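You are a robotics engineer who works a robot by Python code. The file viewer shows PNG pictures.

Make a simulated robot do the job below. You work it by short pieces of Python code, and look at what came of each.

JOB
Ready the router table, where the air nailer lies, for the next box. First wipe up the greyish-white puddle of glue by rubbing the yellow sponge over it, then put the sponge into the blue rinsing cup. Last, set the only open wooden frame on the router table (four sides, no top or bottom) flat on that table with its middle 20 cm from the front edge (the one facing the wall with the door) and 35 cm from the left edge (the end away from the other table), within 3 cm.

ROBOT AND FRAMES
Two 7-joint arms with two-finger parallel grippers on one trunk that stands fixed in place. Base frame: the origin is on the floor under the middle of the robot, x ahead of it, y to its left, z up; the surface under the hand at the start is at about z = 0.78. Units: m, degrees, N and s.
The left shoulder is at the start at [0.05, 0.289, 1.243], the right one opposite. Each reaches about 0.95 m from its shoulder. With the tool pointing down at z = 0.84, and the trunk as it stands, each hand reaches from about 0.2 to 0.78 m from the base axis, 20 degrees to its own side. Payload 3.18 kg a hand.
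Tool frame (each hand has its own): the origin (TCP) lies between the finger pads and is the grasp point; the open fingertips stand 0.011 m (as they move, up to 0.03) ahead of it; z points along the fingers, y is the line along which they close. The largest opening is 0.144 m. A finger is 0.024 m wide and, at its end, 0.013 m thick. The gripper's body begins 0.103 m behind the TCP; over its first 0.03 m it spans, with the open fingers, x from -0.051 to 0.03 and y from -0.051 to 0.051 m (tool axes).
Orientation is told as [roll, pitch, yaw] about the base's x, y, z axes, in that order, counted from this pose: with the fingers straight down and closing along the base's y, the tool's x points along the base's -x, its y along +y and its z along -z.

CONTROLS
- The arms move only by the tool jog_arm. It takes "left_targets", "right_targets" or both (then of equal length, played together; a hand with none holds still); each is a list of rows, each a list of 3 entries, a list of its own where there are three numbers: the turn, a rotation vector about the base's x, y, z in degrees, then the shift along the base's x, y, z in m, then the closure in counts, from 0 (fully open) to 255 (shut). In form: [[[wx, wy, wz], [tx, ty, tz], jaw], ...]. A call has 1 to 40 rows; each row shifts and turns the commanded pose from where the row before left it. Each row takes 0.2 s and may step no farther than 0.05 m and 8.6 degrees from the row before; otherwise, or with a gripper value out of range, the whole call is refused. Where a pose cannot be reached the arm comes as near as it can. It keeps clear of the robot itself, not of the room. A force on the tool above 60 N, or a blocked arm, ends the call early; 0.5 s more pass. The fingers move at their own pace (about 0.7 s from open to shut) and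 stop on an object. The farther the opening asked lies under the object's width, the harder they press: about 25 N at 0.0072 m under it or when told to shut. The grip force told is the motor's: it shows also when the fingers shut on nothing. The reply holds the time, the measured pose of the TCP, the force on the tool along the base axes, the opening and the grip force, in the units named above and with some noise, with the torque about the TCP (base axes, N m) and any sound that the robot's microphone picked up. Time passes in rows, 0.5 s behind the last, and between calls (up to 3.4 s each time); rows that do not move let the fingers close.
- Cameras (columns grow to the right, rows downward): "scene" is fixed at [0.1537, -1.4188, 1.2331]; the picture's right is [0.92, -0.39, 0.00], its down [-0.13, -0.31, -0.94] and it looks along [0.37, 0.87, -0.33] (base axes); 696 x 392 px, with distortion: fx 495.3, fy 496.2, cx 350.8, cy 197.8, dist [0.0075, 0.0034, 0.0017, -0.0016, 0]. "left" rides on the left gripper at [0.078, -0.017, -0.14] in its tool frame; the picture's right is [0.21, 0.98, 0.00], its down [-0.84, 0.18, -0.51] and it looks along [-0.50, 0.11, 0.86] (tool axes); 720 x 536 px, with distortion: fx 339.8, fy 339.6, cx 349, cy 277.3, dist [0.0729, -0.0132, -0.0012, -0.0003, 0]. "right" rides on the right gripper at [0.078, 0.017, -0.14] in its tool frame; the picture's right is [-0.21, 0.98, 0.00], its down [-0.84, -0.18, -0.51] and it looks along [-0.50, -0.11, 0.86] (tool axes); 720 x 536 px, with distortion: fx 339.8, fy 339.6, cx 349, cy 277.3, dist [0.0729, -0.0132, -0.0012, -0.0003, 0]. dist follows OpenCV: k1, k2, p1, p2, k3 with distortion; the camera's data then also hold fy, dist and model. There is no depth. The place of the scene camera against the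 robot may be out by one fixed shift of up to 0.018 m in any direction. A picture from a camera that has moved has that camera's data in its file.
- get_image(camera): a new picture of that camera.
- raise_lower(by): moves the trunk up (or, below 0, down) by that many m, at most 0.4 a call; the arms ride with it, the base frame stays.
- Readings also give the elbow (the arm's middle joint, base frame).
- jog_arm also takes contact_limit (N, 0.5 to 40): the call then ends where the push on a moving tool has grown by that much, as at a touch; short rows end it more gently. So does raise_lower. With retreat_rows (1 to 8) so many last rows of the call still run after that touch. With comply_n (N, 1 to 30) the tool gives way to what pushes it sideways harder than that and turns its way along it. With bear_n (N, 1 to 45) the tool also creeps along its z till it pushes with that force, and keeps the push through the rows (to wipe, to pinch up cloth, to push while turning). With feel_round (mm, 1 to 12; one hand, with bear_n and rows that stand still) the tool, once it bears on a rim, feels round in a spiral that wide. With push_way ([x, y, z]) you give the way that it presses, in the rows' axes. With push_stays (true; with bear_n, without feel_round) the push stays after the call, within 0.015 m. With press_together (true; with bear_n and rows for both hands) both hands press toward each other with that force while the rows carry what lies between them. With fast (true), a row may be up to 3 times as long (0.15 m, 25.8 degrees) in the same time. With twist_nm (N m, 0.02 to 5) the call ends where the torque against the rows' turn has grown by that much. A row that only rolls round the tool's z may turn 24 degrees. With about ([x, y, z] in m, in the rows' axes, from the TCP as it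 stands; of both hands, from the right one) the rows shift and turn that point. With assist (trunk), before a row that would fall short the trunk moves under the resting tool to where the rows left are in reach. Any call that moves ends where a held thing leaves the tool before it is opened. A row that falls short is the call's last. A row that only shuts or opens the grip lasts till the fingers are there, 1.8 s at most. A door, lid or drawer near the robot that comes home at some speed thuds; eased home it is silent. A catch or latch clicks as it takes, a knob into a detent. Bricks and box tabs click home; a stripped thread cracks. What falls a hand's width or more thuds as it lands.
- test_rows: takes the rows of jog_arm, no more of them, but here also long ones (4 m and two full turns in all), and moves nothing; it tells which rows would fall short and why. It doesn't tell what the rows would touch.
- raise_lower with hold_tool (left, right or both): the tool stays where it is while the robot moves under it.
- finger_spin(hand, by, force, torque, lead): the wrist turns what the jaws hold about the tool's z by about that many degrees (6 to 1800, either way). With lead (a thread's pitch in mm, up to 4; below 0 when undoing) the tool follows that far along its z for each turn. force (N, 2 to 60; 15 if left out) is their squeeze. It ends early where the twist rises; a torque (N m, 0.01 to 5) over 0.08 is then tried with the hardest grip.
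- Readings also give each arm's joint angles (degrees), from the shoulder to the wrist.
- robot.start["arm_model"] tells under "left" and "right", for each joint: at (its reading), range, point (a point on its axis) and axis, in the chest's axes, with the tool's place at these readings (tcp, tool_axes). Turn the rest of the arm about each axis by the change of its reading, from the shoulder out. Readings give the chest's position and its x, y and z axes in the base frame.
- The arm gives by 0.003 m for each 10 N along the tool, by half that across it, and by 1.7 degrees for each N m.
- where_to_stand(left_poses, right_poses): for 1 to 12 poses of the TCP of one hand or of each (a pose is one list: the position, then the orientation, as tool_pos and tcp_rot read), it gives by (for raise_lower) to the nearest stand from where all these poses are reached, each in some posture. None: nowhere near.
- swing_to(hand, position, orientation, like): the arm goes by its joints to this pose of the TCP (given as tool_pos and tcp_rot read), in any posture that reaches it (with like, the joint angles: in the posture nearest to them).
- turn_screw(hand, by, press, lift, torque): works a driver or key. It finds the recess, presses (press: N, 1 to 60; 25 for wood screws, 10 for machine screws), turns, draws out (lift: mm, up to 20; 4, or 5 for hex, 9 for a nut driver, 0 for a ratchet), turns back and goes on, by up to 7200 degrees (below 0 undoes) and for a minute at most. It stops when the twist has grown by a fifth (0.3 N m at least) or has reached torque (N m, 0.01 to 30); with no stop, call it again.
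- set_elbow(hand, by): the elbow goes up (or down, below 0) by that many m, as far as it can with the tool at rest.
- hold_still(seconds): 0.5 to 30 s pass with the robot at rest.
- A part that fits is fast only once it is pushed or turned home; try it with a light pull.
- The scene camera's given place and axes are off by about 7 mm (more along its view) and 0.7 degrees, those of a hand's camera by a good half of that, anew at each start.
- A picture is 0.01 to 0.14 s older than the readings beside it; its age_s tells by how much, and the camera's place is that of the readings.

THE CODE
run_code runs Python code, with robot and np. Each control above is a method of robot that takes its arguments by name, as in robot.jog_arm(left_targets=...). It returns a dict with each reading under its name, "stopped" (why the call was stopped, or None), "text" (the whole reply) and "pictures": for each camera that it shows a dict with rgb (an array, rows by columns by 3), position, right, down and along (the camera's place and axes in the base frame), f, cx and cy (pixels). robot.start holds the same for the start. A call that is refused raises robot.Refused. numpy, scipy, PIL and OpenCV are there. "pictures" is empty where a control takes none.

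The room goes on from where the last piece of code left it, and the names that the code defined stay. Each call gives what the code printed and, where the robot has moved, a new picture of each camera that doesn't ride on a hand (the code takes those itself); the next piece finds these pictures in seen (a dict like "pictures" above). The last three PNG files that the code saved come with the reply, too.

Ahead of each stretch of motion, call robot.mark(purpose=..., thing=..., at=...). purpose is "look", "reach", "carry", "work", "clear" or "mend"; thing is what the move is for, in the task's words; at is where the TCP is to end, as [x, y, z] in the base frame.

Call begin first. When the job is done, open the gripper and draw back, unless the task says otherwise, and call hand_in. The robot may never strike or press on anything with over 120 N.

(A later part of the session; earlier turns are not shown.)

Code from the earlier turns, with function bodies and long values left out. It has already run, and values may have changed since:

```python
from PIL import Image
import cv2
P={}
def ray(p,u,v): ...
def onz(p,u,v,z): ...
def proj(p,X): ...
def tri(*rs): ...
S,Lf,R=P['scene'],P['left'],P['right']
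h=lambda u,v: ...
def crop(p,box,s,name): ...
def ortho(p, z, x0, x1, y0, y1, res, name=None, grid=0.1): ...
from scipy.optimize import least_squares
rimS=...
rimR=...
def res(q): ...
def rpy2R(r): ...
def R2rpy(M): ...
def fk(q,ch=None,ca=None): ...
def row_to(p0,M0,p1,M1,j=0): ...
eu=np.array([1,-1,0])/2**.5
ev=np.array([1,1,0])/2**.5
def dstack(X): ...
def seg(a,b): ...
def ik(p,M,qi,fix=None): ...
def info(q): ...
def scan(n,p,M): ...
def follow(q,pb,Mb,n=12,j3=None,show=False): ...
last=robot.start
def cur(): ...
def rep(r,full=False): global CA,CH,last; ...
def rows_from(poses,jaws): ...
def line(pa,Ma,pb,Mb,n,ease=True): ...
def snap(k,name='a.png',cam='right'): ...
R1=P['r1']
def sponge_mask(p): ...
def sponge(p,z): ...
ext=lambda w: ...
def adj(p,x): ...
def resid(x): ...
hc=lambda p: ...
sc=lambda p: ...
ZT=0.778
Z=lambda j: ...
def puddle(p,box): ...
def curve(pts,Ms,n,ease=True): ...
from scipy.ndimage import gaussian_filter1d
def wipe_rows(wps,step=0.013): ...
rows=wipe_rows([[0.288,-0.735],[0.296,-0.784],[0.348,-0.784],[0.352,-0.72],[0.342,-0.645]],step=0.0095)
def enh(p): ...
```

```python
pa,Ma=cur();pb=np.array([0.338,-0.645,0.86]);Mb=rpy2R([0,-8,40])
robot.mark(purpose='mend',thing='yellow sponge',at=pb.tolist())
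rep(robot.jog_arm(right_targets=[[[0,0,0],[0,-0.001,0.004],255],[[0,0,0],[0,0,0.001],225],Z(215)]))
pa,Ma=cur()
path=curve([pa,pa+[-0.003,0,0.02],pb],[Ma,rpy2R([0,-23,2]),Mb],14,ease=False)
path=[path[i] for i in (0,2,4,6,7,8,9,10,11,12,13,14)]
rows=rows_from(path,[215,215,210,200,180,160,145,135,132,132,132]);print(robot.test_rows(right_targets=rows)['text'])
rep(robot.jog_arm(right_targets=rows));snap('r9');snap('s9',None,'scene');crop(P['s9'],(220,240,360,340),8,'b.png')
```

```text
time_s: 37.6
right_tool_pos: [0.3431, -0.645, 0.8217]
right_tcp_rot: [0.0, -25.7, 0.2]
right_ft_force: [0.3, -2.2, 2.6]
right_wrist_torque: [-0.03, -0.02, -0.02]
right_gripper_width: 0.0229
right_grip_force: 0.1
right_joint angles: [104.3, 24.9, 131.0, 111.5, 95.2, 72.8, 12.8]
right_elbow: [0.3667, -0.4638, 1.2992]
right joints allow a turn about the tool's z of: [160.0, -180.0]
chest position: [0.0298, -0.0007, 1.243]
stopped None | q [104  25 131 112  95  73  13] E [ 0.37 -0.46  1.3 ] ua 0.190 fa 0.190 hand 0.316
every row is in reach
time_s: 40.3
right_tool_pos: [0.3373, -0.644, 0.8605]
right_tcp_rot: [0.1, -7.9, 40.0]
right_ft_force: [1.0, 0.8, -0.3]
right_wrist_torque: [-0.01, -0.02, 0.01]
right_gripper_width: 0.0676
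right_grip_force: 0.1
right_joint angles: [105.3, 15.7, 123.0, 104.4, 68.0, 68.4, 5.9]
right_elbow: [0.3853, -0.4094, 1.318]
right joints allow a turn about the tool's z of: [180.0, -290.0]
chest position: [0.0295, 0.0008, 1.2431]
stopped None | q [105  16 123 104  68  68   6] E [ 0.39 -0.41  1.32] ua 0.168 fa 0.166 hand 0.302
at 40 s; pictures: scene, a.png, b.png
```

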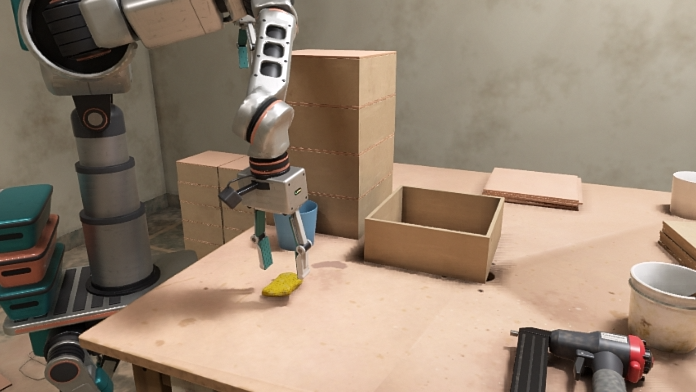

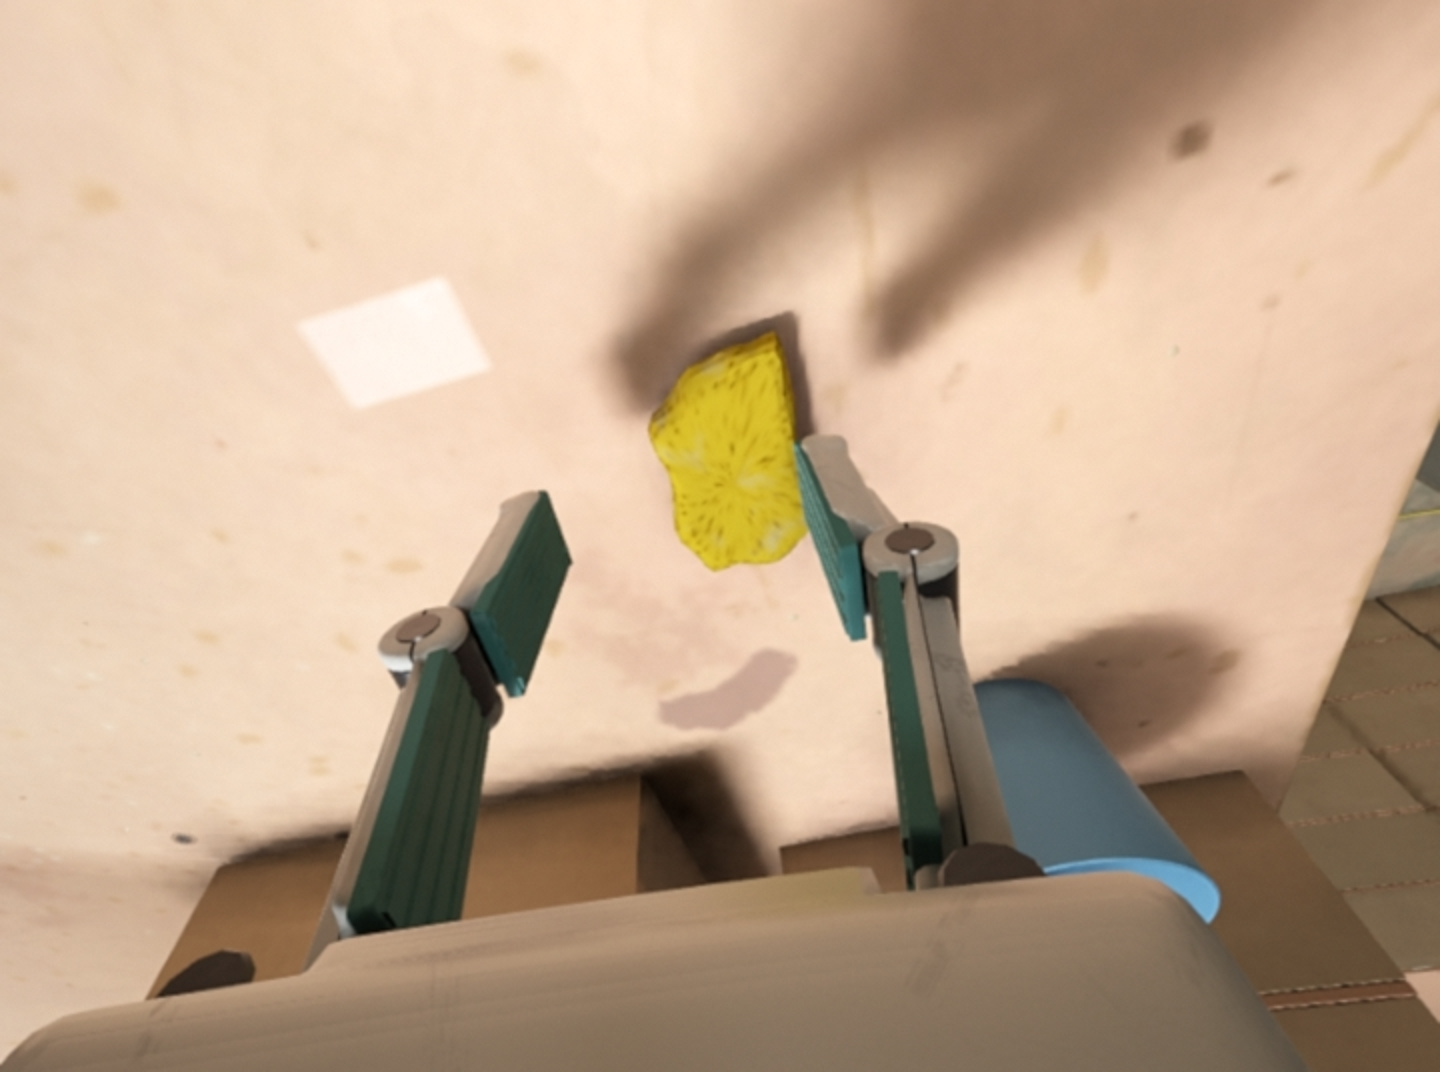

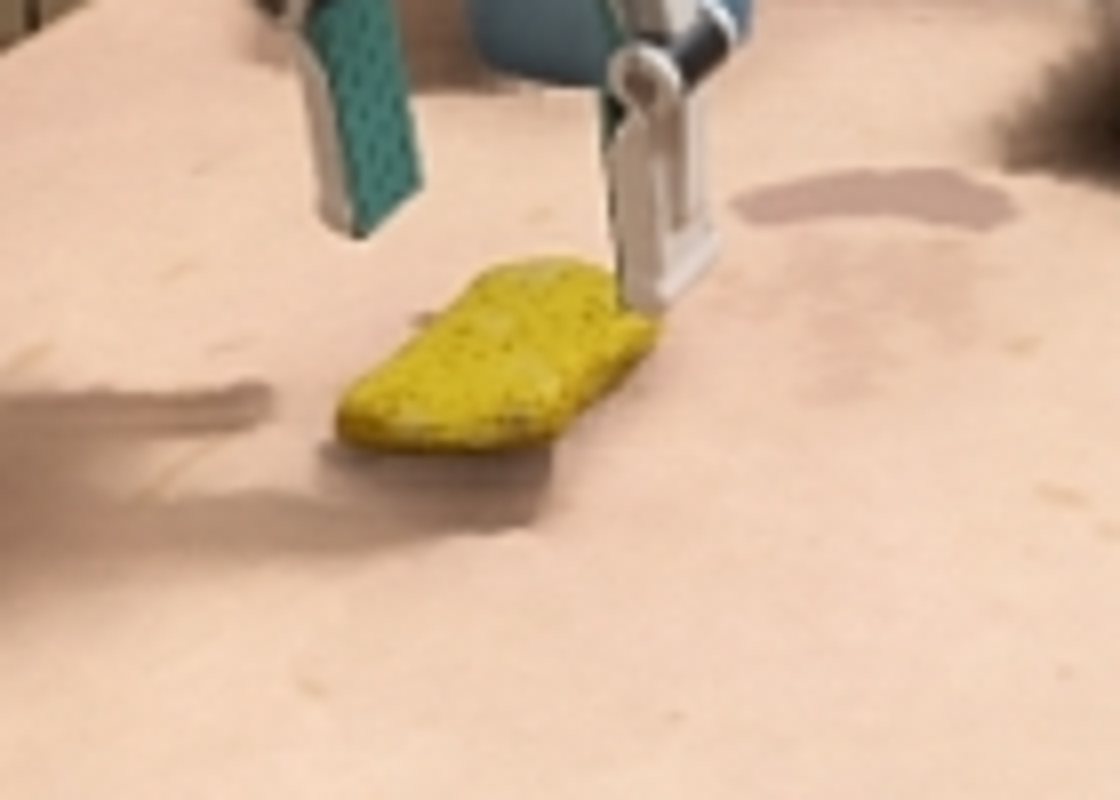

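```python
print([P['s9']['rgb'][v-2:v+3,u-4:u+5].reshape(-1,3).mean(0).round(1) for u,v in [(275,322),(295,322),(318,320),(245,325),(345,322),(295,345)]])
for z in (0.79,0.795,0.8): print(z,sponge(hc(P['r9']),z),sponge(sc(P['s9']),z))
Image.fromarray(np.hstack([ortho(p,0.796,0.28,0.44,-0.70,-0.54,0.00025,grid=0.02) for p in (hc(P['r9']),sc(P['s9']))])).save('a.png')
rim7=[h(*x) for x in [(1279,826),(1320,801),(1400,781),(1360,833),(1430,828)]];rim9=[h(*x) for x in [(1050,869),(1110,858),(1180,866),(1219,893)]]
def res(q):
    r=[]
    t=np.linspace(0,2*np.pi,1500);C=np.stack([q[0]+q[3]*np.cos(t),q[1]+q[3]*np.sin(t),q[2]+0*t],1)
    for p,pts in((sc(S),rimS),(hc(R),rimR),(hc(P['r7']),rim7),(hc(P['r9']),rim9)):
        U=proj(p,C).astype('f')
        r+=[cv2.pointPolygonTest(U,(float(u),float(v)),True) for u,v in pts]
    return r
o=least_squares(res,[0.43,-0.425,0.86,0.05],diff_step=1e-3);CUP=o.x;print(CUP,np.round(o.fun,1))
for uv in [(200,338),(280,353),(368,330)]: print(onz(sc(S),240+uv[0]/5-.4,180+uv[1]/5-.4,ZT))
wat=[(160+u/4-.4,60+v/4-.4) for u,v in [(1200,258),(1270,298),(1294,370),(1255,470),(1180,525),(1110,533),(1050,500)]]
for z in (0.80,0.81,0.82,0.83): print(z,np.round([np.linalg.norm(onz(hc(R),u,v,z)[:2]-CUP[:2]) for u,v in wat],3))
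qn=np.array(last['right_joint angles'])
q,e,md=follow(qn,[0.345,-0.625,0.811],rpy2R([0,0,35]),n=4);print(info(q))
for yaw,pit in [(45,-40),(60,-40),(60,-50),(75,-45)]:
    q1,e,md=follow(q,[0.41,-0.45,0.94],rpy2R([0,pit,yaw]),n=8);print(yaw,pit,info(q1),e,md)
    q1,e,md=follow(q1,[0.41,-0.45,0.88],rpy2R([0,pit,yaw]),n=3);print(yaw,pit,info(q1),e,md)
```

```text
[array([240.1, 208.6, 182.8]), array([240.5, 208.3, 184.6]), array([242.5, 210.2, 187.8]), array([243.5, 212.3, 186.4]), array([244.2, 215. , 191.6]), array([241.7, 211.9, 188.8])]
0.79 ((345.5875244140625, -619.239501953125), (85.25639343261719, 46.05686950683594), 39.381568908691406) ((346.9555358886719, -618.2630004882812), (87.26165008544922, 52.55228805541992), 45.48507308959961)
0.795 ((343.0958251953125, -621.06884765625), (83.08747863769531, 44.88519287109375), 39.381591796875) ((344.7749938964844, -627.2211303710938), (86.29517364501953, 51.97023391723633), 45.48506164550781)
0.8 ((340.6040954589844, -622.8983154296875), (80.91856384277344, 43.71347427368164), 39.38153839111328) ((342.594482421875, -636.17919921875), (85.32868957519531, 51.38813018798828), 45.48505401611328)
[ 0.4251 -0.4248  0.8681  0.0498] [ 0.1 -0.1 -0.3 -0.  -0.4 -0.6 -0.5 -0.2  0.6  0.2 -0.6 -0.3  0.6 -0.2
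 -0.2 -0.8 -0.3  1.7  1.5 -0.6 -0.4 -1.8 -3.1 -0.7 -1.8 -0.4  0.9]
[ 0.3858 -0.4318  0.778 ]
[ 0.4143 -0.4606  0.778 ]
[ 0.4577 -0.4523  0.778 ]
0.8 [0.041 0.048 0.053 0.055 0.054 0.051 0.046]
0.81 [0.041 0.046 0.049 0.05  0.05  0.048 0.044]
0.82 [0.042 0.044 0.046 0.046 0.046 0.045 0.044]
0.83 [0.043 0.043 0.043 0.042 0.042 0.043 0.043]
q [ 96   8 125 103  75  62  18] E [ 0.41 -0.36  1.26] ua 0.098 fa 0.093 hand 0.270
45 -40 q [126  15 135 124  69  79 -13] E [ 0.34 -0.41  1.43] ua 0.252 fa 0.216 hand 0.164 3.296204462928497e-05 0.11453248683226849
45 -40 q [117  20 141 119  75  78 -18] E [ 0.36 -0.43  1.38] ua 0.225 fa 0.194 hand 0.164 1.501601839304433e-05 0.194443834184653
60 -40 q [125  17 136 116  55  80 -14] E [ 0.34 -0.42  1.42] ua 0.252 fa 0.216 hand 0.162 3.2053801307398744e-05 0.11581653870116454
60 -40 q [117  21 142 112  61  77 -18] E [ 0.36 -0.44  1.37] ua 0.227 fa 0.195 hand 0.162 1.2063142779028251e-05 0.1953580051575224
60 -50 q [126  27 139 112  50  85 -18] E [ 0.32 -0.47  1.41] ua 0.267 fa 0.245 hand 0.174 3.626890476014804e-05 0.12129112196235785
60 -50 q [116  31 145 107  54  82 -21] E [ 0.33 -0.49  1.35] ua 0.248 fa 0.230 hand 0.174 1.2615805368397142e-05 0.23042491283800542
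75 -45 q [124  22 140 105  39  86 -17] E [ 0.34 -0.45  1.4 ] ua 0.253 fa 0.219 hand 0.161 3.340308623338268e-05 0.11944594820425757
75 -45 q [115  26 145 101  44  83 -19] E [ 0.35 -0.46  1.35] ua 0.230 fa 0.201 hand 0.161 1.0464463011605613e-05 0.20118327553032553
at 40 s; pictures: a.png
```

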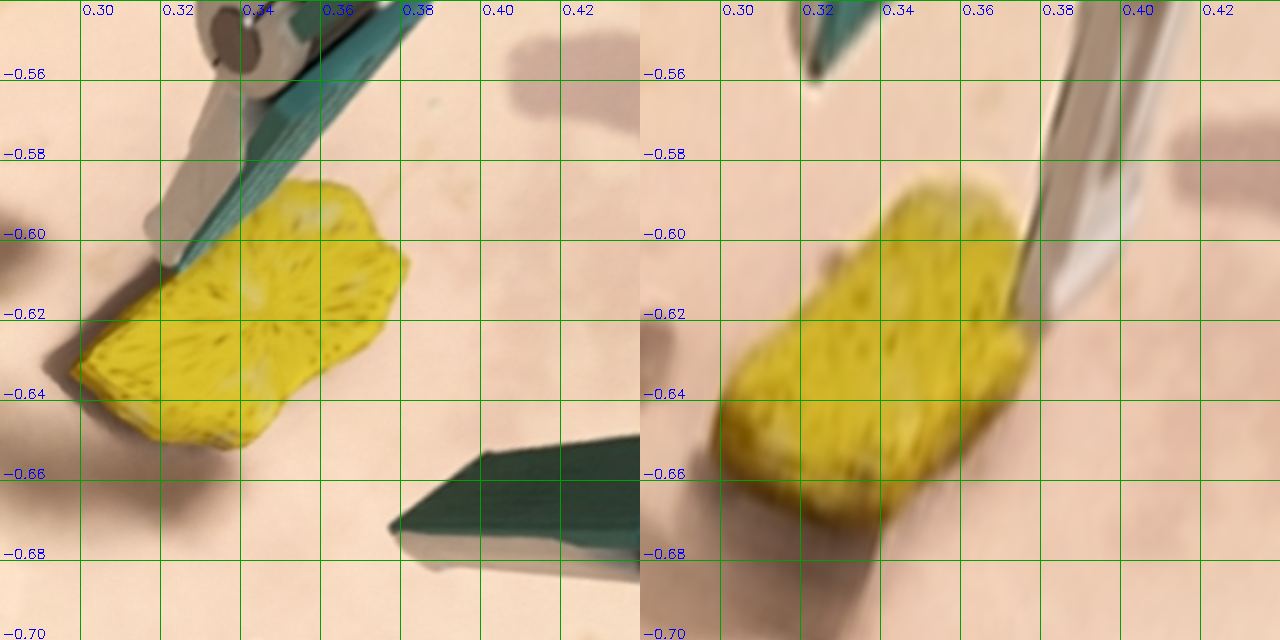

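```python
Mg=rpy2R([0,-6,38]);fw=np.array([np.cos(np.radians(38)),np.sin(np.radians(38)),0])
tip=np.array([0.343,-0.620,ZT])+0.008*fw+[0,0,0.003+0.012*np.sin(np.radians(6))];pg=tip-0.030*Mg[:,2];print(pg)
print(info(follow(np.array(last['right_joint angles']),pg,Mg,n=4)[0]))
robot.mark(purpose='mend',thing='yellow sponge',at=pg.tolist())
pa,Ma=cur()
path=curve([pa,pg+[-0.001,-0.001,0.024],pg],[Ma,Mg,Mg],8)
rep(robot.jog_arm(right_targets=rows_from(path,[132]*8)+[Z(170),Z(208),Z(208)]));snap('r10');snap('s10',None,'scene');crop(P['s10'],(220,240,360,340),8,'b.png')
```

```text
[ 0.3468 -0.617   0.8121]
q [ 99  12 128 105  77  64   9] E [ 0.4  -0.39  1.28] ua 0.123 fa 0.120 hand 0.273
time_s: 43.6
right_tool_pos: [0.3477, -0.6159, 0.8103]
right_tcp_rot: [0.0, -6.3, 38.0]
right_ft_force: [-0.1, 0.2, 0.8]
right_mean force: [0.21, 0.05, 0.16]
right_wrist_torque: [-0.01, 0.0, 0.0]
right_gripper_width: 0.0266
right_grip_force: 3.9
right_joint angles: [99.5, 12.1, 128.0, 104.5, 76.6, 64.1, 8.8]
right_elbow: [0.4002, -0.3886, 1.2833]
right joints allow a turn about the tool's z of: [170.0, -210.0]
chest position: [0.0295, 0.0008, 1.2426]
stopped None | q [100  12 128 104  77  64   9] E [ 0.4  -0.39  1.28] ua 0.124 fa 0.121 hand 0.273
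at 44 s; pictures: scene, a.png, b.png
```

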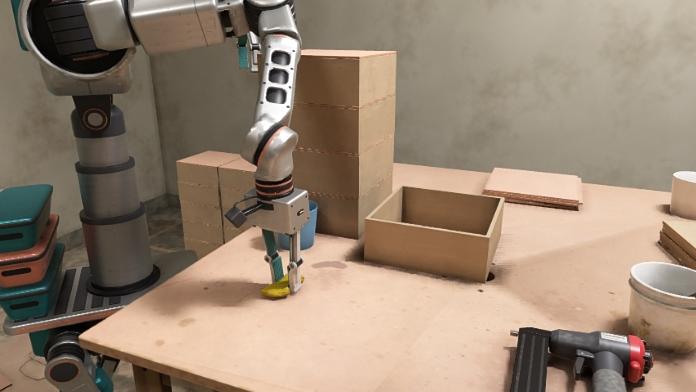

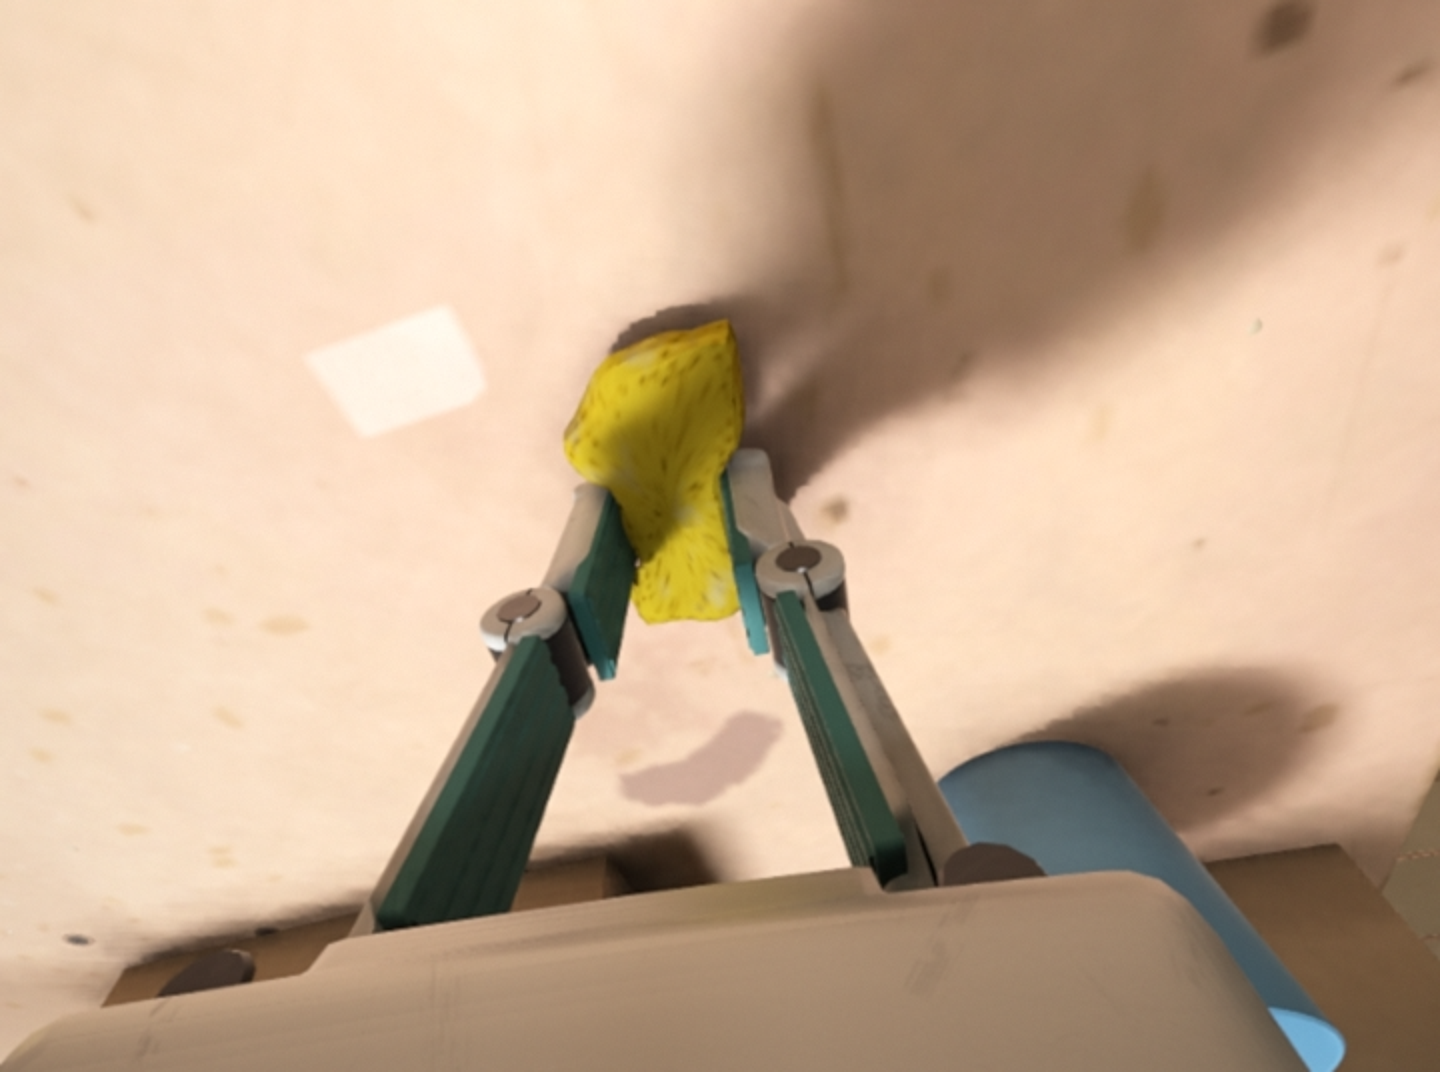

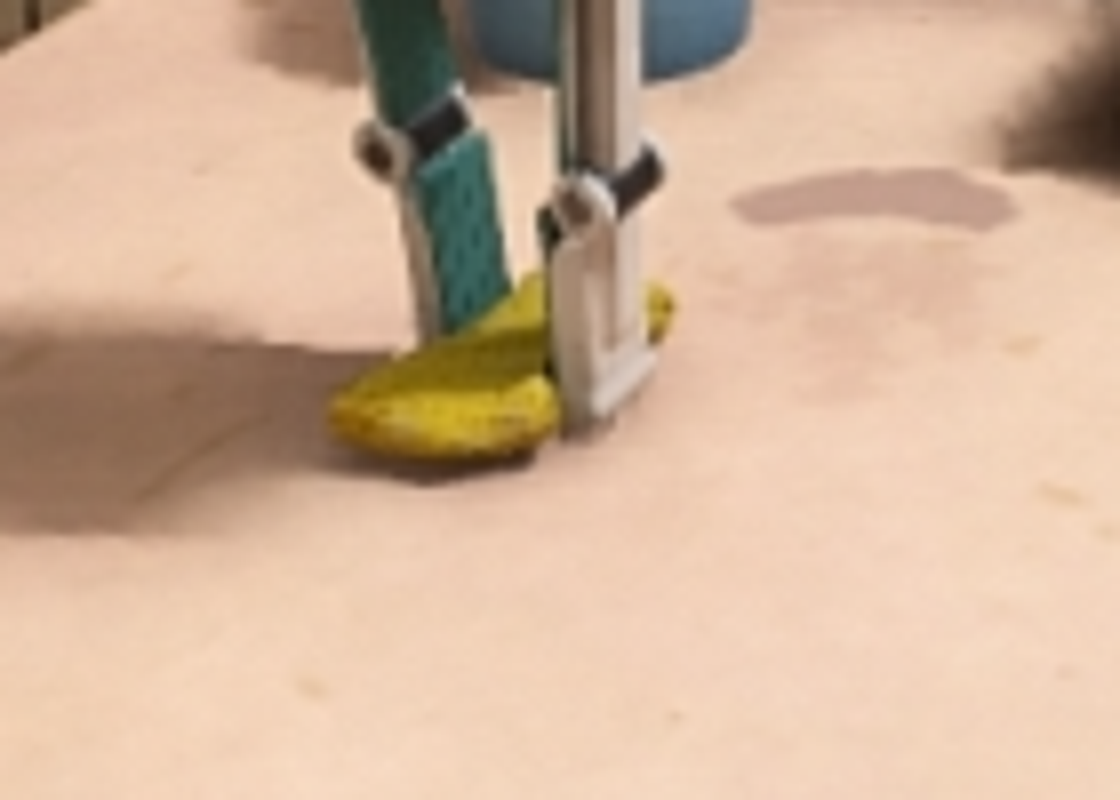

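```python
pa,Ma=cur();c0=np.array([0.343,-0.620,0.791]);st=Ma.T@(c0-pa);print(st)
Mc=rpy2R([0,-57,55]);fw=np.array([np.cos(np.radians(55)),np.sin(np.radians(55)),0])
c1=np.array([CUP[0],CUP[1],0.926])+0.002*fw
path=curve([c0,c0+[0.003,0.007,0.05],[0.385,-0.52,0.927],c1],[Ma,rpy2R([0,-13,40]),rpy2R([0,-42,50]),Mc],16)
path=[(c-M@st,M) for c,M in path]
q=np.array(last['right_joint angles'])
for p,M in path[1::3]:
    q,e,md=follow(q,p,M,n=2);print(info(q))
rows=rows_from(path,[208]*16);print(robot.test_rows(right_targets=rows)['text'])
robot.mark(purpose='carry',thing='yellow sponge',at=(path[-1][0]-[0,0,0.065]).tolist())
rep(robot.jog_arm(right_targets=rows));snap('r11');snap('s11',None,'scene');crop(P['s11'],(200,130,400,360),5,'b.png')
```

```text
[ 0.0083 -0.0003  0.0185]
q [101  13 128 105  76  65   8] E [ 0.4  -0.39  1.29] ua 0.132 fa 0.129 hand 0.274
q [108  15 126 108  70  69   2] E [ 0.38 -0.41  1.33] ua 0.182 fa 0.175 hand 0.279
q [121  22 125 111  58  78  -7] E [ 0.34 -0.45  1.39] ua 0.246 fa 0.249 hand 0.270
q [128  28 130 113  52  84 -15] E [ 0.31 -0.48  1.42] ua 0.277 fa 0.280 hand 0.234
q [128  30 138 114  52  85 -18] E [ 0.3  -0.49  1.41] ua 0.279 fa 0.268 hand 0.190
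q [126  32 143 114  53  86 -20] E [ 0.31 -0.5   1.4 ] ua 0.277 fa 0.256 hand 0.163
every row is in reach
time_s: 47.3
right_tool_pos: [0.4192, -0.4332, 0.9455]
right_tcp_rot: [0.3, -56.6, 54.9]
right_ft_force: [0.8, 0.4, -1.2]
right_wrist_torque: [0.01, -0.02, -0.01]
right_gripper_width: 0.0266
right_grip_force: 3.8
right_joint angles: [126.6, 31.2, 142.0, 114.3, 52.9, 86.0, -20.1]
right_elbow: [0.3068, -0.4939, 1.4019]
right joints allow a turn about the tool's z of: [240.0, -200.0]
chest position: [0.0306, 0.0005, 1.2425]
stopped None | q [127  31 142 114  53  86 -20] E [ 0.31 -0.49  1.4 ] ua 0.275 fa 0.254 hand 0.163
at 47 s; pictures: scene, a.png, b.png
```

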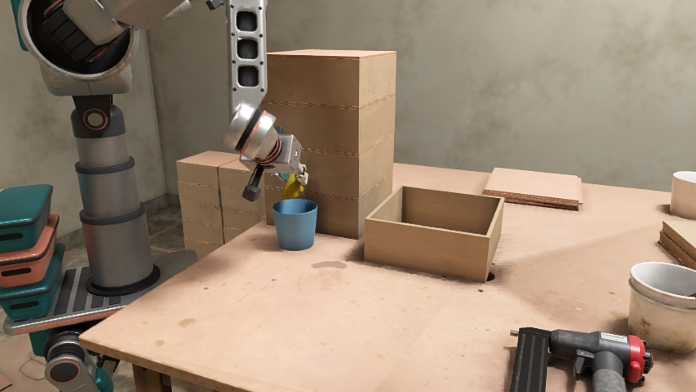

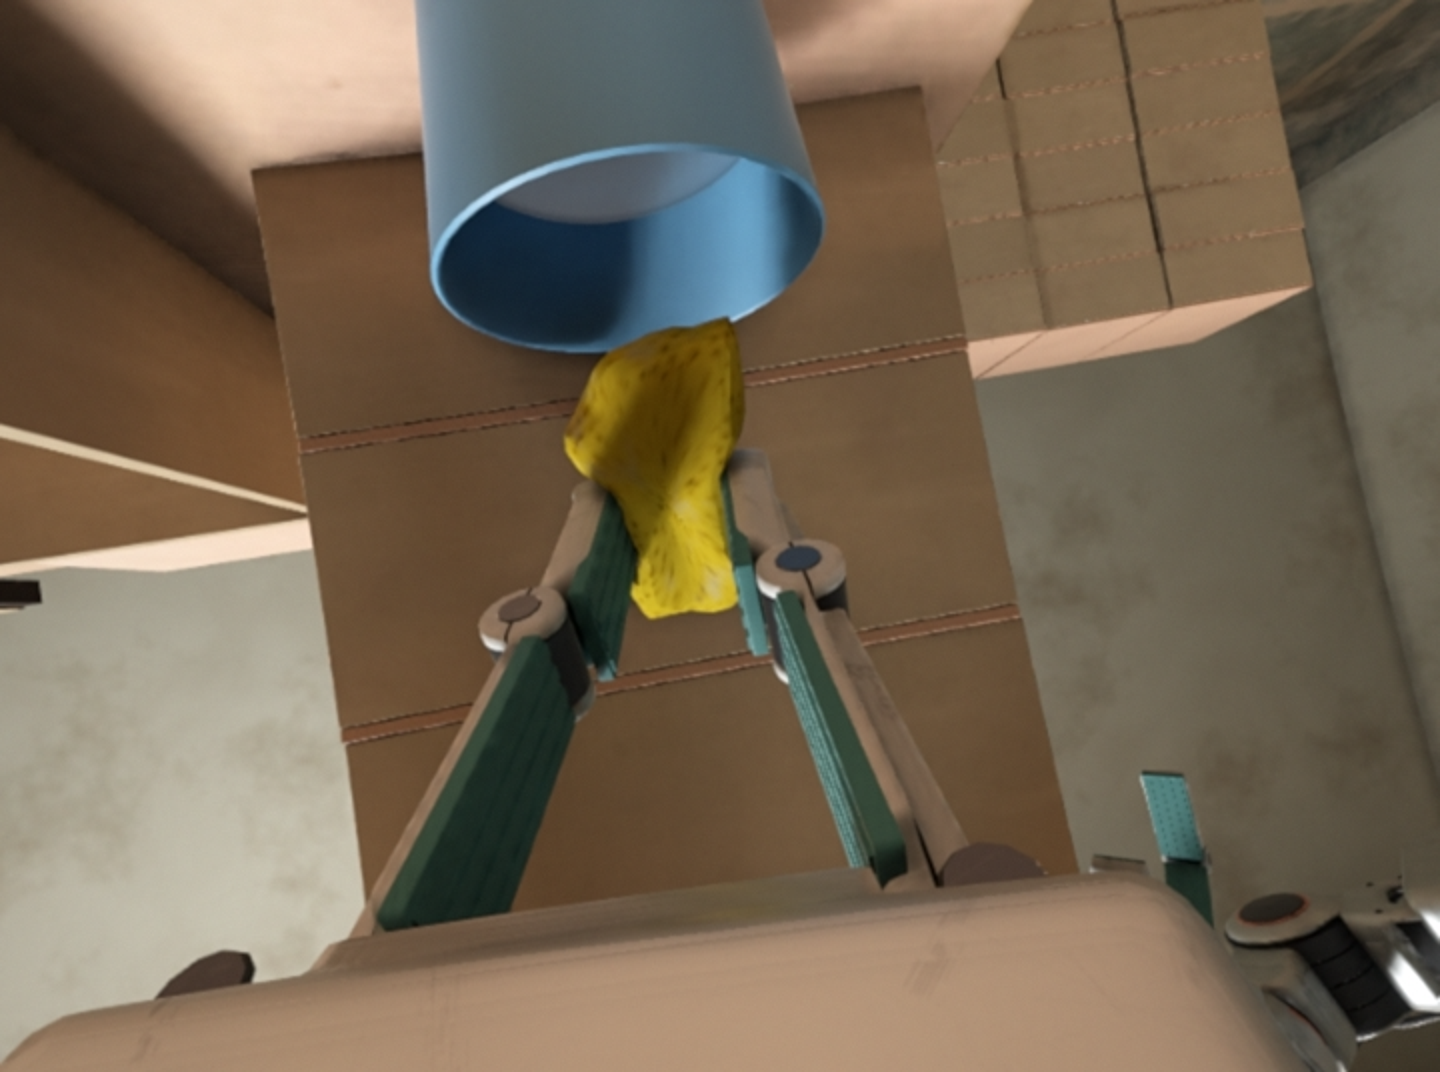

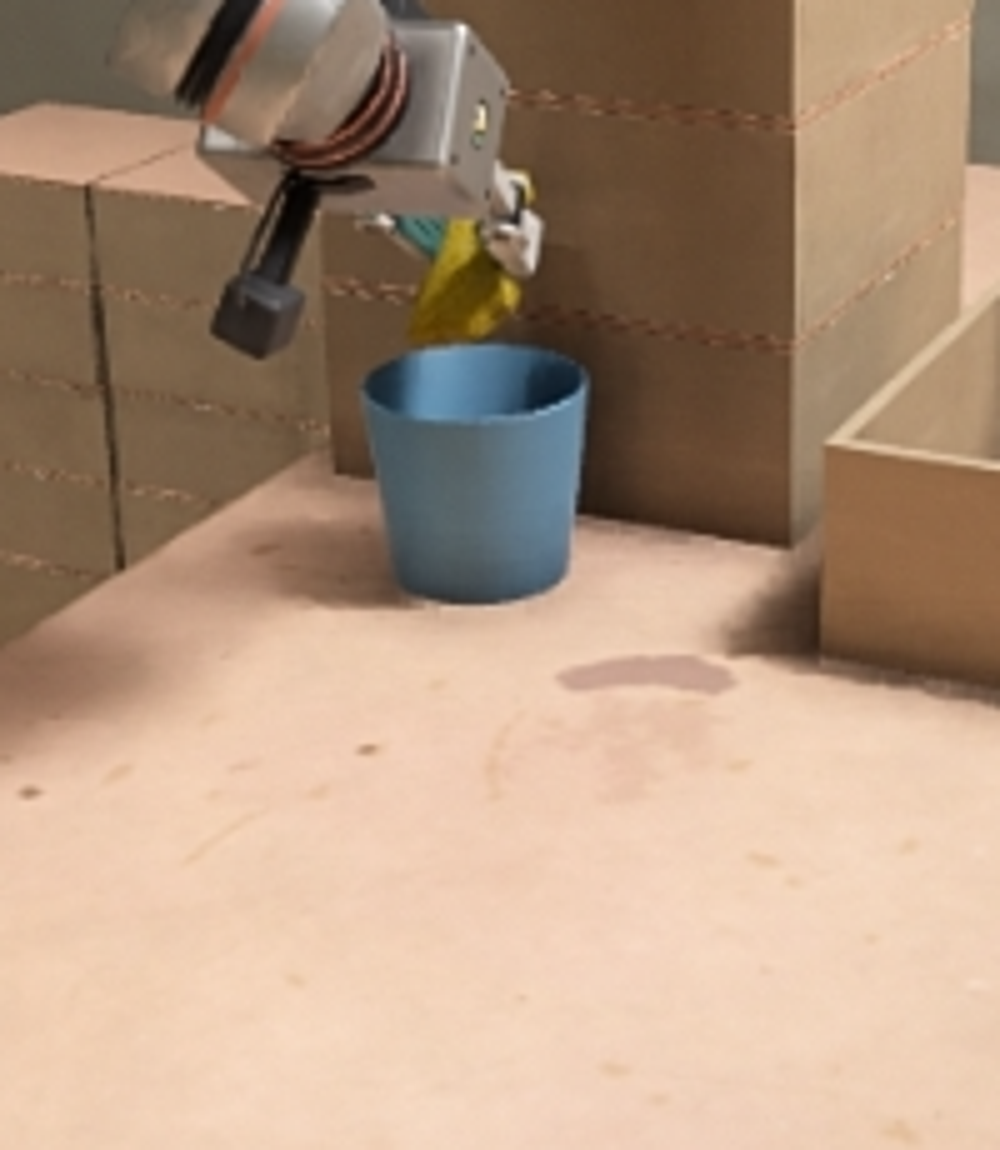

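```python
rim11=[h(*x) for x in [(430,270),(455,217),(520,175),(600,150),(670,143),(750,153),(805,181),(826,220),(805,270),(760,307),(580,353),(510,343),(455,317)]]
def res(q):
    r=[]
    t=np.linspace(0,2*np.pi,1500);C=np.stack([q[0]+q[3]*np.cos(t),q[1]+q[3]*np.sin(t),q[2]+0*t],1)
    for p,pts in((sc(S),rimS),(hc(R),rimR),(hc(P['r11']),rim11)):
        U=proj(p,C).astype('f')
        r+=[cv2.pointPolygonTest(U,(float(u),float(v)),True) for u,v in pts]
    return r
o=least_squares(res,CUP,diff_step=1e-3);CUP=o.x;print(CUP,np.round(o.fun,1))
print('low corner',tri(ray(hc(P['r11']),*h(729,319)),ray(sc(P['s11']),200+408/5-.4,130+342/5-.4)))
print('other corner',tri(ray(hc(P['r11']),*h(565,440)),ray(sc(P['s11']),200+521/5-.4,130+295/5-.4)))
def cupclear(p,M,w):
    G=np.array([[x,s*(w/2+y*(0.013 if z>-0.025 else 0.022)),z] for x in np.linspace(-.013,.013,8) for s in(-1,1) for y in (0,.33,.66,1) for z in np.arange(-0.06,0.031,0.003)])
    W=p+G@M.T;r=np.linalg.norm(W[:,:2]-CUP[:2],axis=1);zz=np.linspace(ZT,CUP[2],60);rr=np.linspace(0.038,CUP[3]-0.001,60)
    return np.sqrt((r[:,None]-rr)**2+(W[:,2:3]-zz)**2).min()-0.001
for pit in (-57,-52):
  for f in (0,0.004,0.008):
    M=rpy2R([0,pit,55]);print(pit,f,[(z,round(cupclear(np.r_[CUP[:2],z]+f*fw-M@st,M,.027),4),round(cupclear(np.r_[CUP[:2],z]+f*fw-M@st,M,.05),4)) for z in (0.85,0.857,0.864,0.87)])
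```

```text
[ 0.424  -0.4241  0.8709  0.0492] [ 0.   1.1  0.8  0.8 -1.4 -2.1 -1.9 -1.4 -0.8 -0.7 -1.  -0.1  1.5  0.7
  0.2 -1.  -1.   0.3  0.9  0.3  0.3 -0.  -0.1  0.2  0.2 -0.5 -0.1 -0.4
 -0.8 -0.1  0.3]
low corner (array([ 0.397 , -0.4241,  0.8916]), [np.float64(0.0015742062673038328), np.float64(0.001574206267303717)])
other corner (array([ 0.444 , -0.4391,  0.9096]), [np.float64(0.0004330329330840756), np.float64(0.00043303293308419105)])
-57 0 [(0.85, np.float64(0.0001), np.float64(-0.0009)), (0.857, np.float64(0.0041), np.float64(-0.0005)), (0.864, np.float64(0.0095), np.float64(0.0032)), (0.87, np.float64(0.014), np.float64(0.006))]
-57 0.004 [(0.85, np.float64(0.0006), np.float64(-0.0008)), (0.857, np.float64(0.0061), np.float64(0.0005)), (0.864, np.float64(0.0112), np.float64(0.0027)), (0.87, np.float64(0.0136), np.float64(0.0045))]
-57 0.008 [(0.85, np.float64(-0.0009), np.float64(-0.0007)), (0.857, np.float64(0.0059), np.float64(-0.0002)), (0.864, np.float64(0.0087), np.float64(0.0009)), (0.87, np.float64(0.0112), np.float64(0.0026))]
-52 0 [(0.85, np.float64(0.0023), np.float64(-0.0007)), (0.857, np.float64(0.0072), np.float64(0.0008)), (0.864, np.float64(0.012), np.float64(0.0038)), (0.87, np.float64(0.0149), np.float64(0.0057))]
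-52 0.004 [(0.85, np.float64(0.0026), np.float64(-0.0007)), (0.857, np.float64(0.0092), np.float64(0.0003)), (0.864, np.float64(0.01), np.float64(0.002)), (0.87, np.float64(0.0126), np.float64(0.0041))]
-52 0.008 [(0.85, np.float64(0.0025), np.float64(-0.0007)), (0.857, np.float64(0.0063), np.float64(-0.0002)), (0.864, np.float64(0.0073), np.float64(-0.0002)), (0.87, np.float64(0.0101), np.float64(0.0023))]
at 47 s; pictures: none, as the robot has not moved
```

```python
M=rpy2R([0,-56,55]);pr=np.r_[CUP[:2],0.8665]-M@st
robot.mark(purpose='carry',thing='yellow sponge',at=pr.tolist())
pa,Ma=cur();rows=rows_from(line(pa,Ma,pr,M,8),[208]*8);print(robot.test_rows(right_targets=rows)['text'])
r=rep(robot.jog_arm(right_targets=rows));print(pr,cupclear(*cur(),0.05))
if r['stopped'] is None and cupclear(*cur(),0.05)>0.001:
    robot.mark(purpose='clear',thing='yellow sponge',at=pr.tolist())
    rep(robot.jog_arm(right_targets=[Z(188),Z(168),Z(168)]))
snap('r12');snap('s12',None,'scene');crop(P['s12'],(230,150,350,260),8,'b.png')
```

```text
every row is in reach
time_s: 49.3
right_tool_pos: [0.4166, -0.433, 0.8832]
right_tcp_rot: [0.3, -56.2, 54.8]
right_ft_force: [0.2, -0.9, 0.1]
right_wrist_torque: [-0.02, -0.01, -0.03]
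right_gripper_width: 0.0266
right_grip_force: 3.9
right_joint angles: [113.8, 31.4, 146.9, 109.2, 57.8, 89.7, -26.3]
right_elbow: [0.3385, -0.4909, 1.3385]
right joints allow a turn about the tool's z of: [240.0, -140.0]
chest position: [0.031, 0.0008, 1.2413]
stopped None | q [114  31 147 109  58  90 -26] E [ 0.34 -0.49  1.34] ua 0.239 fa 0.223 hand 0.163
[ 0.4176 -0.4327  0.8837] 0.0039711866345500954
time_s: 50.5
right_tool_pos: [0.4166, -0.4329, 0.8833]
right_tcp_rot: [0.3, -56.2, 54.8]
right_ft_force: [-0.4, -0.2, 0.3]
right_mean force: [0.2, 0.37, 0.1]
right_wrist_torque: [-0.02, 0.0, -0.02]
right_gripper_width: 0.049
right_grip_force: 0.1
right_joint angles: [113.8, 31.4, 146.9, 109.3, 57.9, 89.6, -26.3]
right_elbow: [0.3386, -0.492, 1.3381]
right joints allow a turn about the tool's z of: [240.0, -140.0]
chest position: [0.0308, 0.0008, 1.2413]
stopped None | q [114  31 147 109  58  90 -26] E [ 0.34 -0.49  1.34] ua 0.240 fa 0.223 hand 0.163
at 51 s; pictures: scene, a.png, b.png
```

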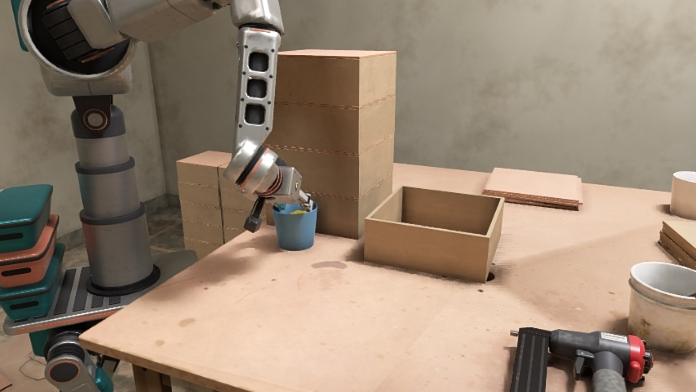

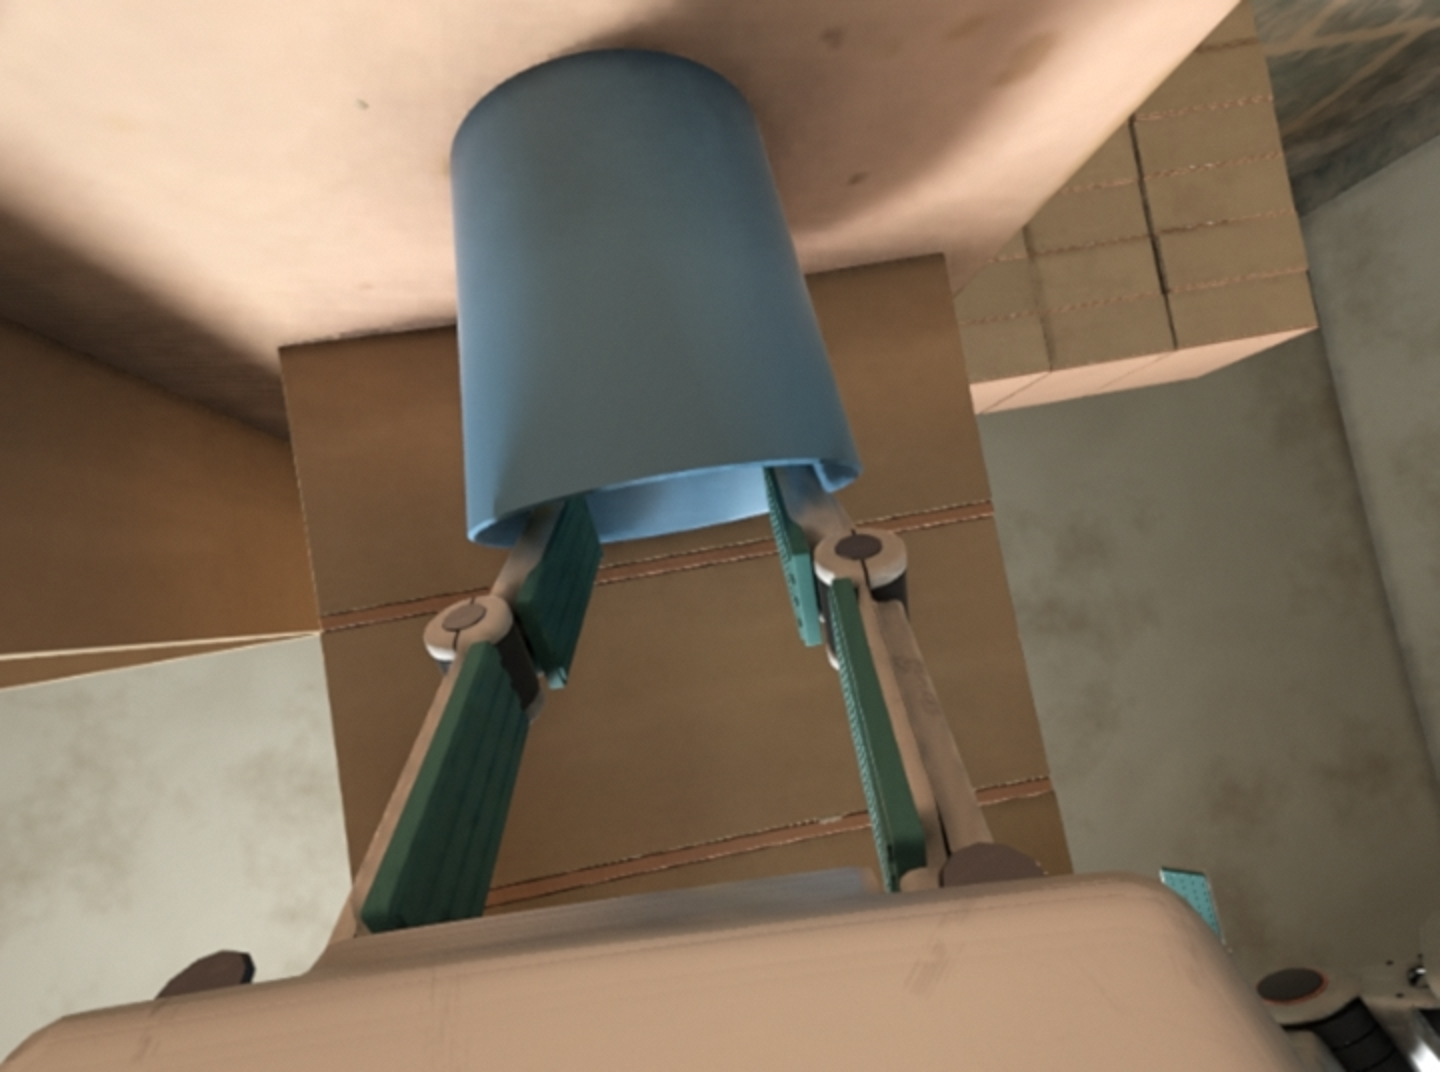

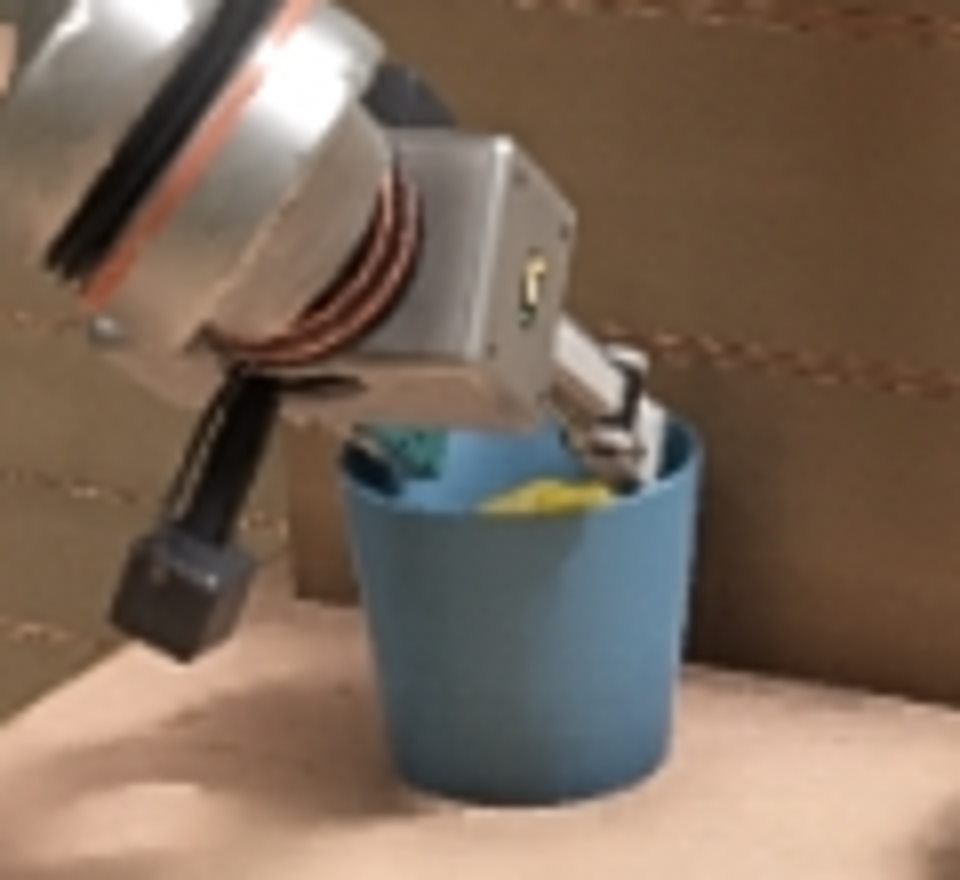

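```python
def edge_pts(p,a,b,n=14,half=0.025,inward=None):
    # scan across the a-b line, from the table side outward; first strong drop in brightness
    out=[];a=np.array(a);b=np.array(b);g=p['rgb'].astype('f').mean(2)
    for s in np.linspace(0,1,n):
        c=a+s*(b-a);t=np.arange(half,-half,-0.0005);W=np.array([[*(c+x*inward[:2]),ZT] for x in t]);U=proj(p,W).astype('f')
        if U.min()<1 or U[:,0].max()>g.shape[1]-2 or U[:,1].max()>g.shape[0]-2: continue
        v=cv2.remap(g,U[:,0][None],U[:,1][None],cv2.INTER_LINEAR)[0];d=np.gradient(gaussian_filter1d(v,2));out.append(W[np.argmin(d),:2])
    return np.array(out)
def showe(n,E,al,ac): print(n,'along',np.round(E@al[:2],2),'\n    across',np.round(E@ac[:2],4))
FE=[];LE=[]
for n,p,a,b in [('R',hc(R),(0.2,-0.84),(0.42,-1.06)),('R1',hc(R1),(0.24,-0.88),(0.42,-1.06)),('S',sc(S),(0.03,-0.66),(0.2,-0.83))]:
    E=edge_pts(p,a,b,inward=ev);showe('front '+n,E,eu,ev);FE.append(E)
for n,p,a,b in [('R',hc(R),(0.28,-0.355),(0.35,-0.285)),('r9',hc(P['r9']),(0.22,-0.415),(0.35,-0.285)),('r12',hc(P['r12']),(0.29,-0.345),(0.36,-0.275)),('S',sc(S),(0.04,-0.6),(0.35,-0.285)),('L',Lf,(0.6,-0.04),(0.85,0.21))]:
    E=edge_pts(p,a,b,inward=eu,half=0.018);showe('left '+n,E,ev,eu);LE.append(E)
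print('corner',onz(sc(S),*h(157,672),ZT))
qn=np.array(last['right_joint angles']);pa,Ma=cur()
for pit in (5,8,12):
    q=qn
    for n,p,r in [('up',pa+[-0.012,-0.017,0.045],[0,-54,57]),('mid',[0.50,-0.57,0.96],[0,-22,100]),('pre',[0.618,-0.644,0.935],[0,pit,135]),('grasp',[0.624,-0.650,0.843],[0,pit,135]),('place',[0.31,-0.825,0.843],[0,pit,135])]:
        q,e,md=follow(q,p,rpy2R(r),n=6);print(pit,n,info(q),round(e,2),round(md,3))
```

```text
front R along [0.74 0.76 0.78 0.81 0.83 0.86 0.88 0.9  0.93 0.95 0.97 1.   1.02 1.05] 
    across [-0.448  -0.447  -0.448  -0.448  -0.447  -0.4475 -0.4465 -0.4475 -0.4465
 -0.4465 -0.447  -0.4475 -0.446  -0.447 ]
front R1 along [0.79 0.81 0.83 0.85 0.87 0.89 0.91 0.93 0.95 0.97 0.99 1.01 1.03 1.05] 
    across [-0.448  -0.448  -0.447  -0.448  -0.4475 -0.4475 -0.4475 -0.448  -0.4475
 -0.4475 -0.448  -0.447  -0.446  -0.448 ]
front S along [0.49 0.51 0.52 0.54 0.56 0.58 0.6  0.62 0.64 0.65 0.67 0.69 0.71] 
    across [-0.4485 -0.4485 -0.449  -0.449  -0.4485 -0.4485 -0.4485 -0.449  -0.449
 -0.449  -0.449  -0.4485 -0.449 ]
left R along [-0.03 -0.02 -0.01 -0.01  0.    0.01  0.02  0.02  0.03  0.04  0.05] 
    across [0.4515 0.4515 0.4515 0.4515 0.452  0.452  0.4515 0.452  0.4515 0.4515
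 0.452 ]
left r9 along [-0.05 -0.04 -0.02 -0.01  0.    0.02  0.03  0.05] 
    across [0.454  0.4535 0.453  0.4535 0.4535 0.4535 0.4535 0.454 ]
left r12 along [-0.02 -0.01 -0.    0.01  0.01  0.02  0.03  0.04  0.04  0.05  0.06] 
    across [0.45   0.45   0.45   0.45   0.45   0.45   0.45   0.45   0.45   0.451
 0.4505]
left S along [-0.4  -0.36 -0.33 -0.29 -0.26 -0.23 -0.19 -0.16 -0.12 -0.09 -0.06 -0.02
  0.01  0.05] 
    across [0.4525 0.4533 0.4525 0.4527 0.453  0.4522 0.4529 0.4521 0.4519 0.4531
 0.4478 0.4516 0.4518 0.451 ]
left L along [0.4  0.42 0.45 0.48 0.5  0.53 0.56 0.59 0.61 0.64 0.67 0.7  0.72 0.75] 
    across [0.453  0.453  0.453  0.453  0.4535 0.4535 0.454  0.454  0.454  0.454
 0.4545 0.4545 0.455  0.455 ]
corner [ 0.0064 -0.6359  0.778 ]
5 up q [121  29 139 112  51  92 -24] E [ 0.33 -0.48  1.38] ua 0.257 fa 0.245 hand 0.183 0.0 0.227
5 mid q [114  15 132  73  25  93 -16] E [ 0.38 -0.4   1.36] ua 0.201 fa 0.165 hand 0.152 0.0 0.165
5 pre q [105  14 133  55  29  70 -27] E [ 0.39 -0.4   1.31] ua 0.154 fa 0.103 hand 0.163 0.0 0.103
5 grasp q [ 93  18 137  44  32  66 -23] E [ 0.39 -0.42  1.23] ua 0.108 fa 0.090 hand 0.170 0.0 0.088
5 place q [115  45 133  75  36  46 -62] E [ 0.28 -0.56  1.32] ua 0.285 fa 0.312 hand 0.438 0.0 0.121
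8 up q [121  29 139 112  51  92 -24] E [ 0.33 -0.48  1.38] ua 0.257 fa 0.245 hand 0.183 0.0 0.227
8 mid q [114  15 132  73  25  93 -16] E [ 0.38 -0.4   1.36] ua 0.201 fa 0.165 hand 0.152 0.0 0.165
8 pre q [107  12 133  60  32  64 -27] E [ 0.39 -0.38  1.32] ua 0.159 fa 0.100 hand 0.153 0.0 0.1
8 grasp q [ 95  15 137  50  36  60 -24] E [ 0.4  -0.4   1.25] ua 0.106 fa 0.083 hand 0.159 0.0 0.083
8 place q [118  46 133  78  39  40 -64] E [ 0.27 -0.57  1.33] ua 0.291 fa 0.323 hand 0.437 0.0 0.118
12 up q [121  29 139 112  51  92 -24] E [ 0.33 -0.48  1.38] ua 0.257 fa 0.245 hand 0.183 0.0 0.227
12 mid q [114  15 132  73  25  93 -16] E [ 0.38 -0.4   1.36] ua 0.201 fa 0.165 hand 0.152 0.0 0.165
12 pre q [108   9 133  66  38  56 -28] E [ 0.4  -0.37  1.33] ua 0.165 fa 0.096 hand 0.139 0.0 0.096
12 grasp q [ 97  13 137  57  42  52 -25] E [ 0.4  -0.39  1.26] ua 0.107 fa 0.076 hand 0.145 0.0 0.076
12 place q [123  48 134  82  44  33 -69] E [ 0.25 -0.57  1.35] ua 0.301 fa 0.342 hand 0.436 0.0 0.116
at 51 s; pictures: none, as the robot has not moved
```

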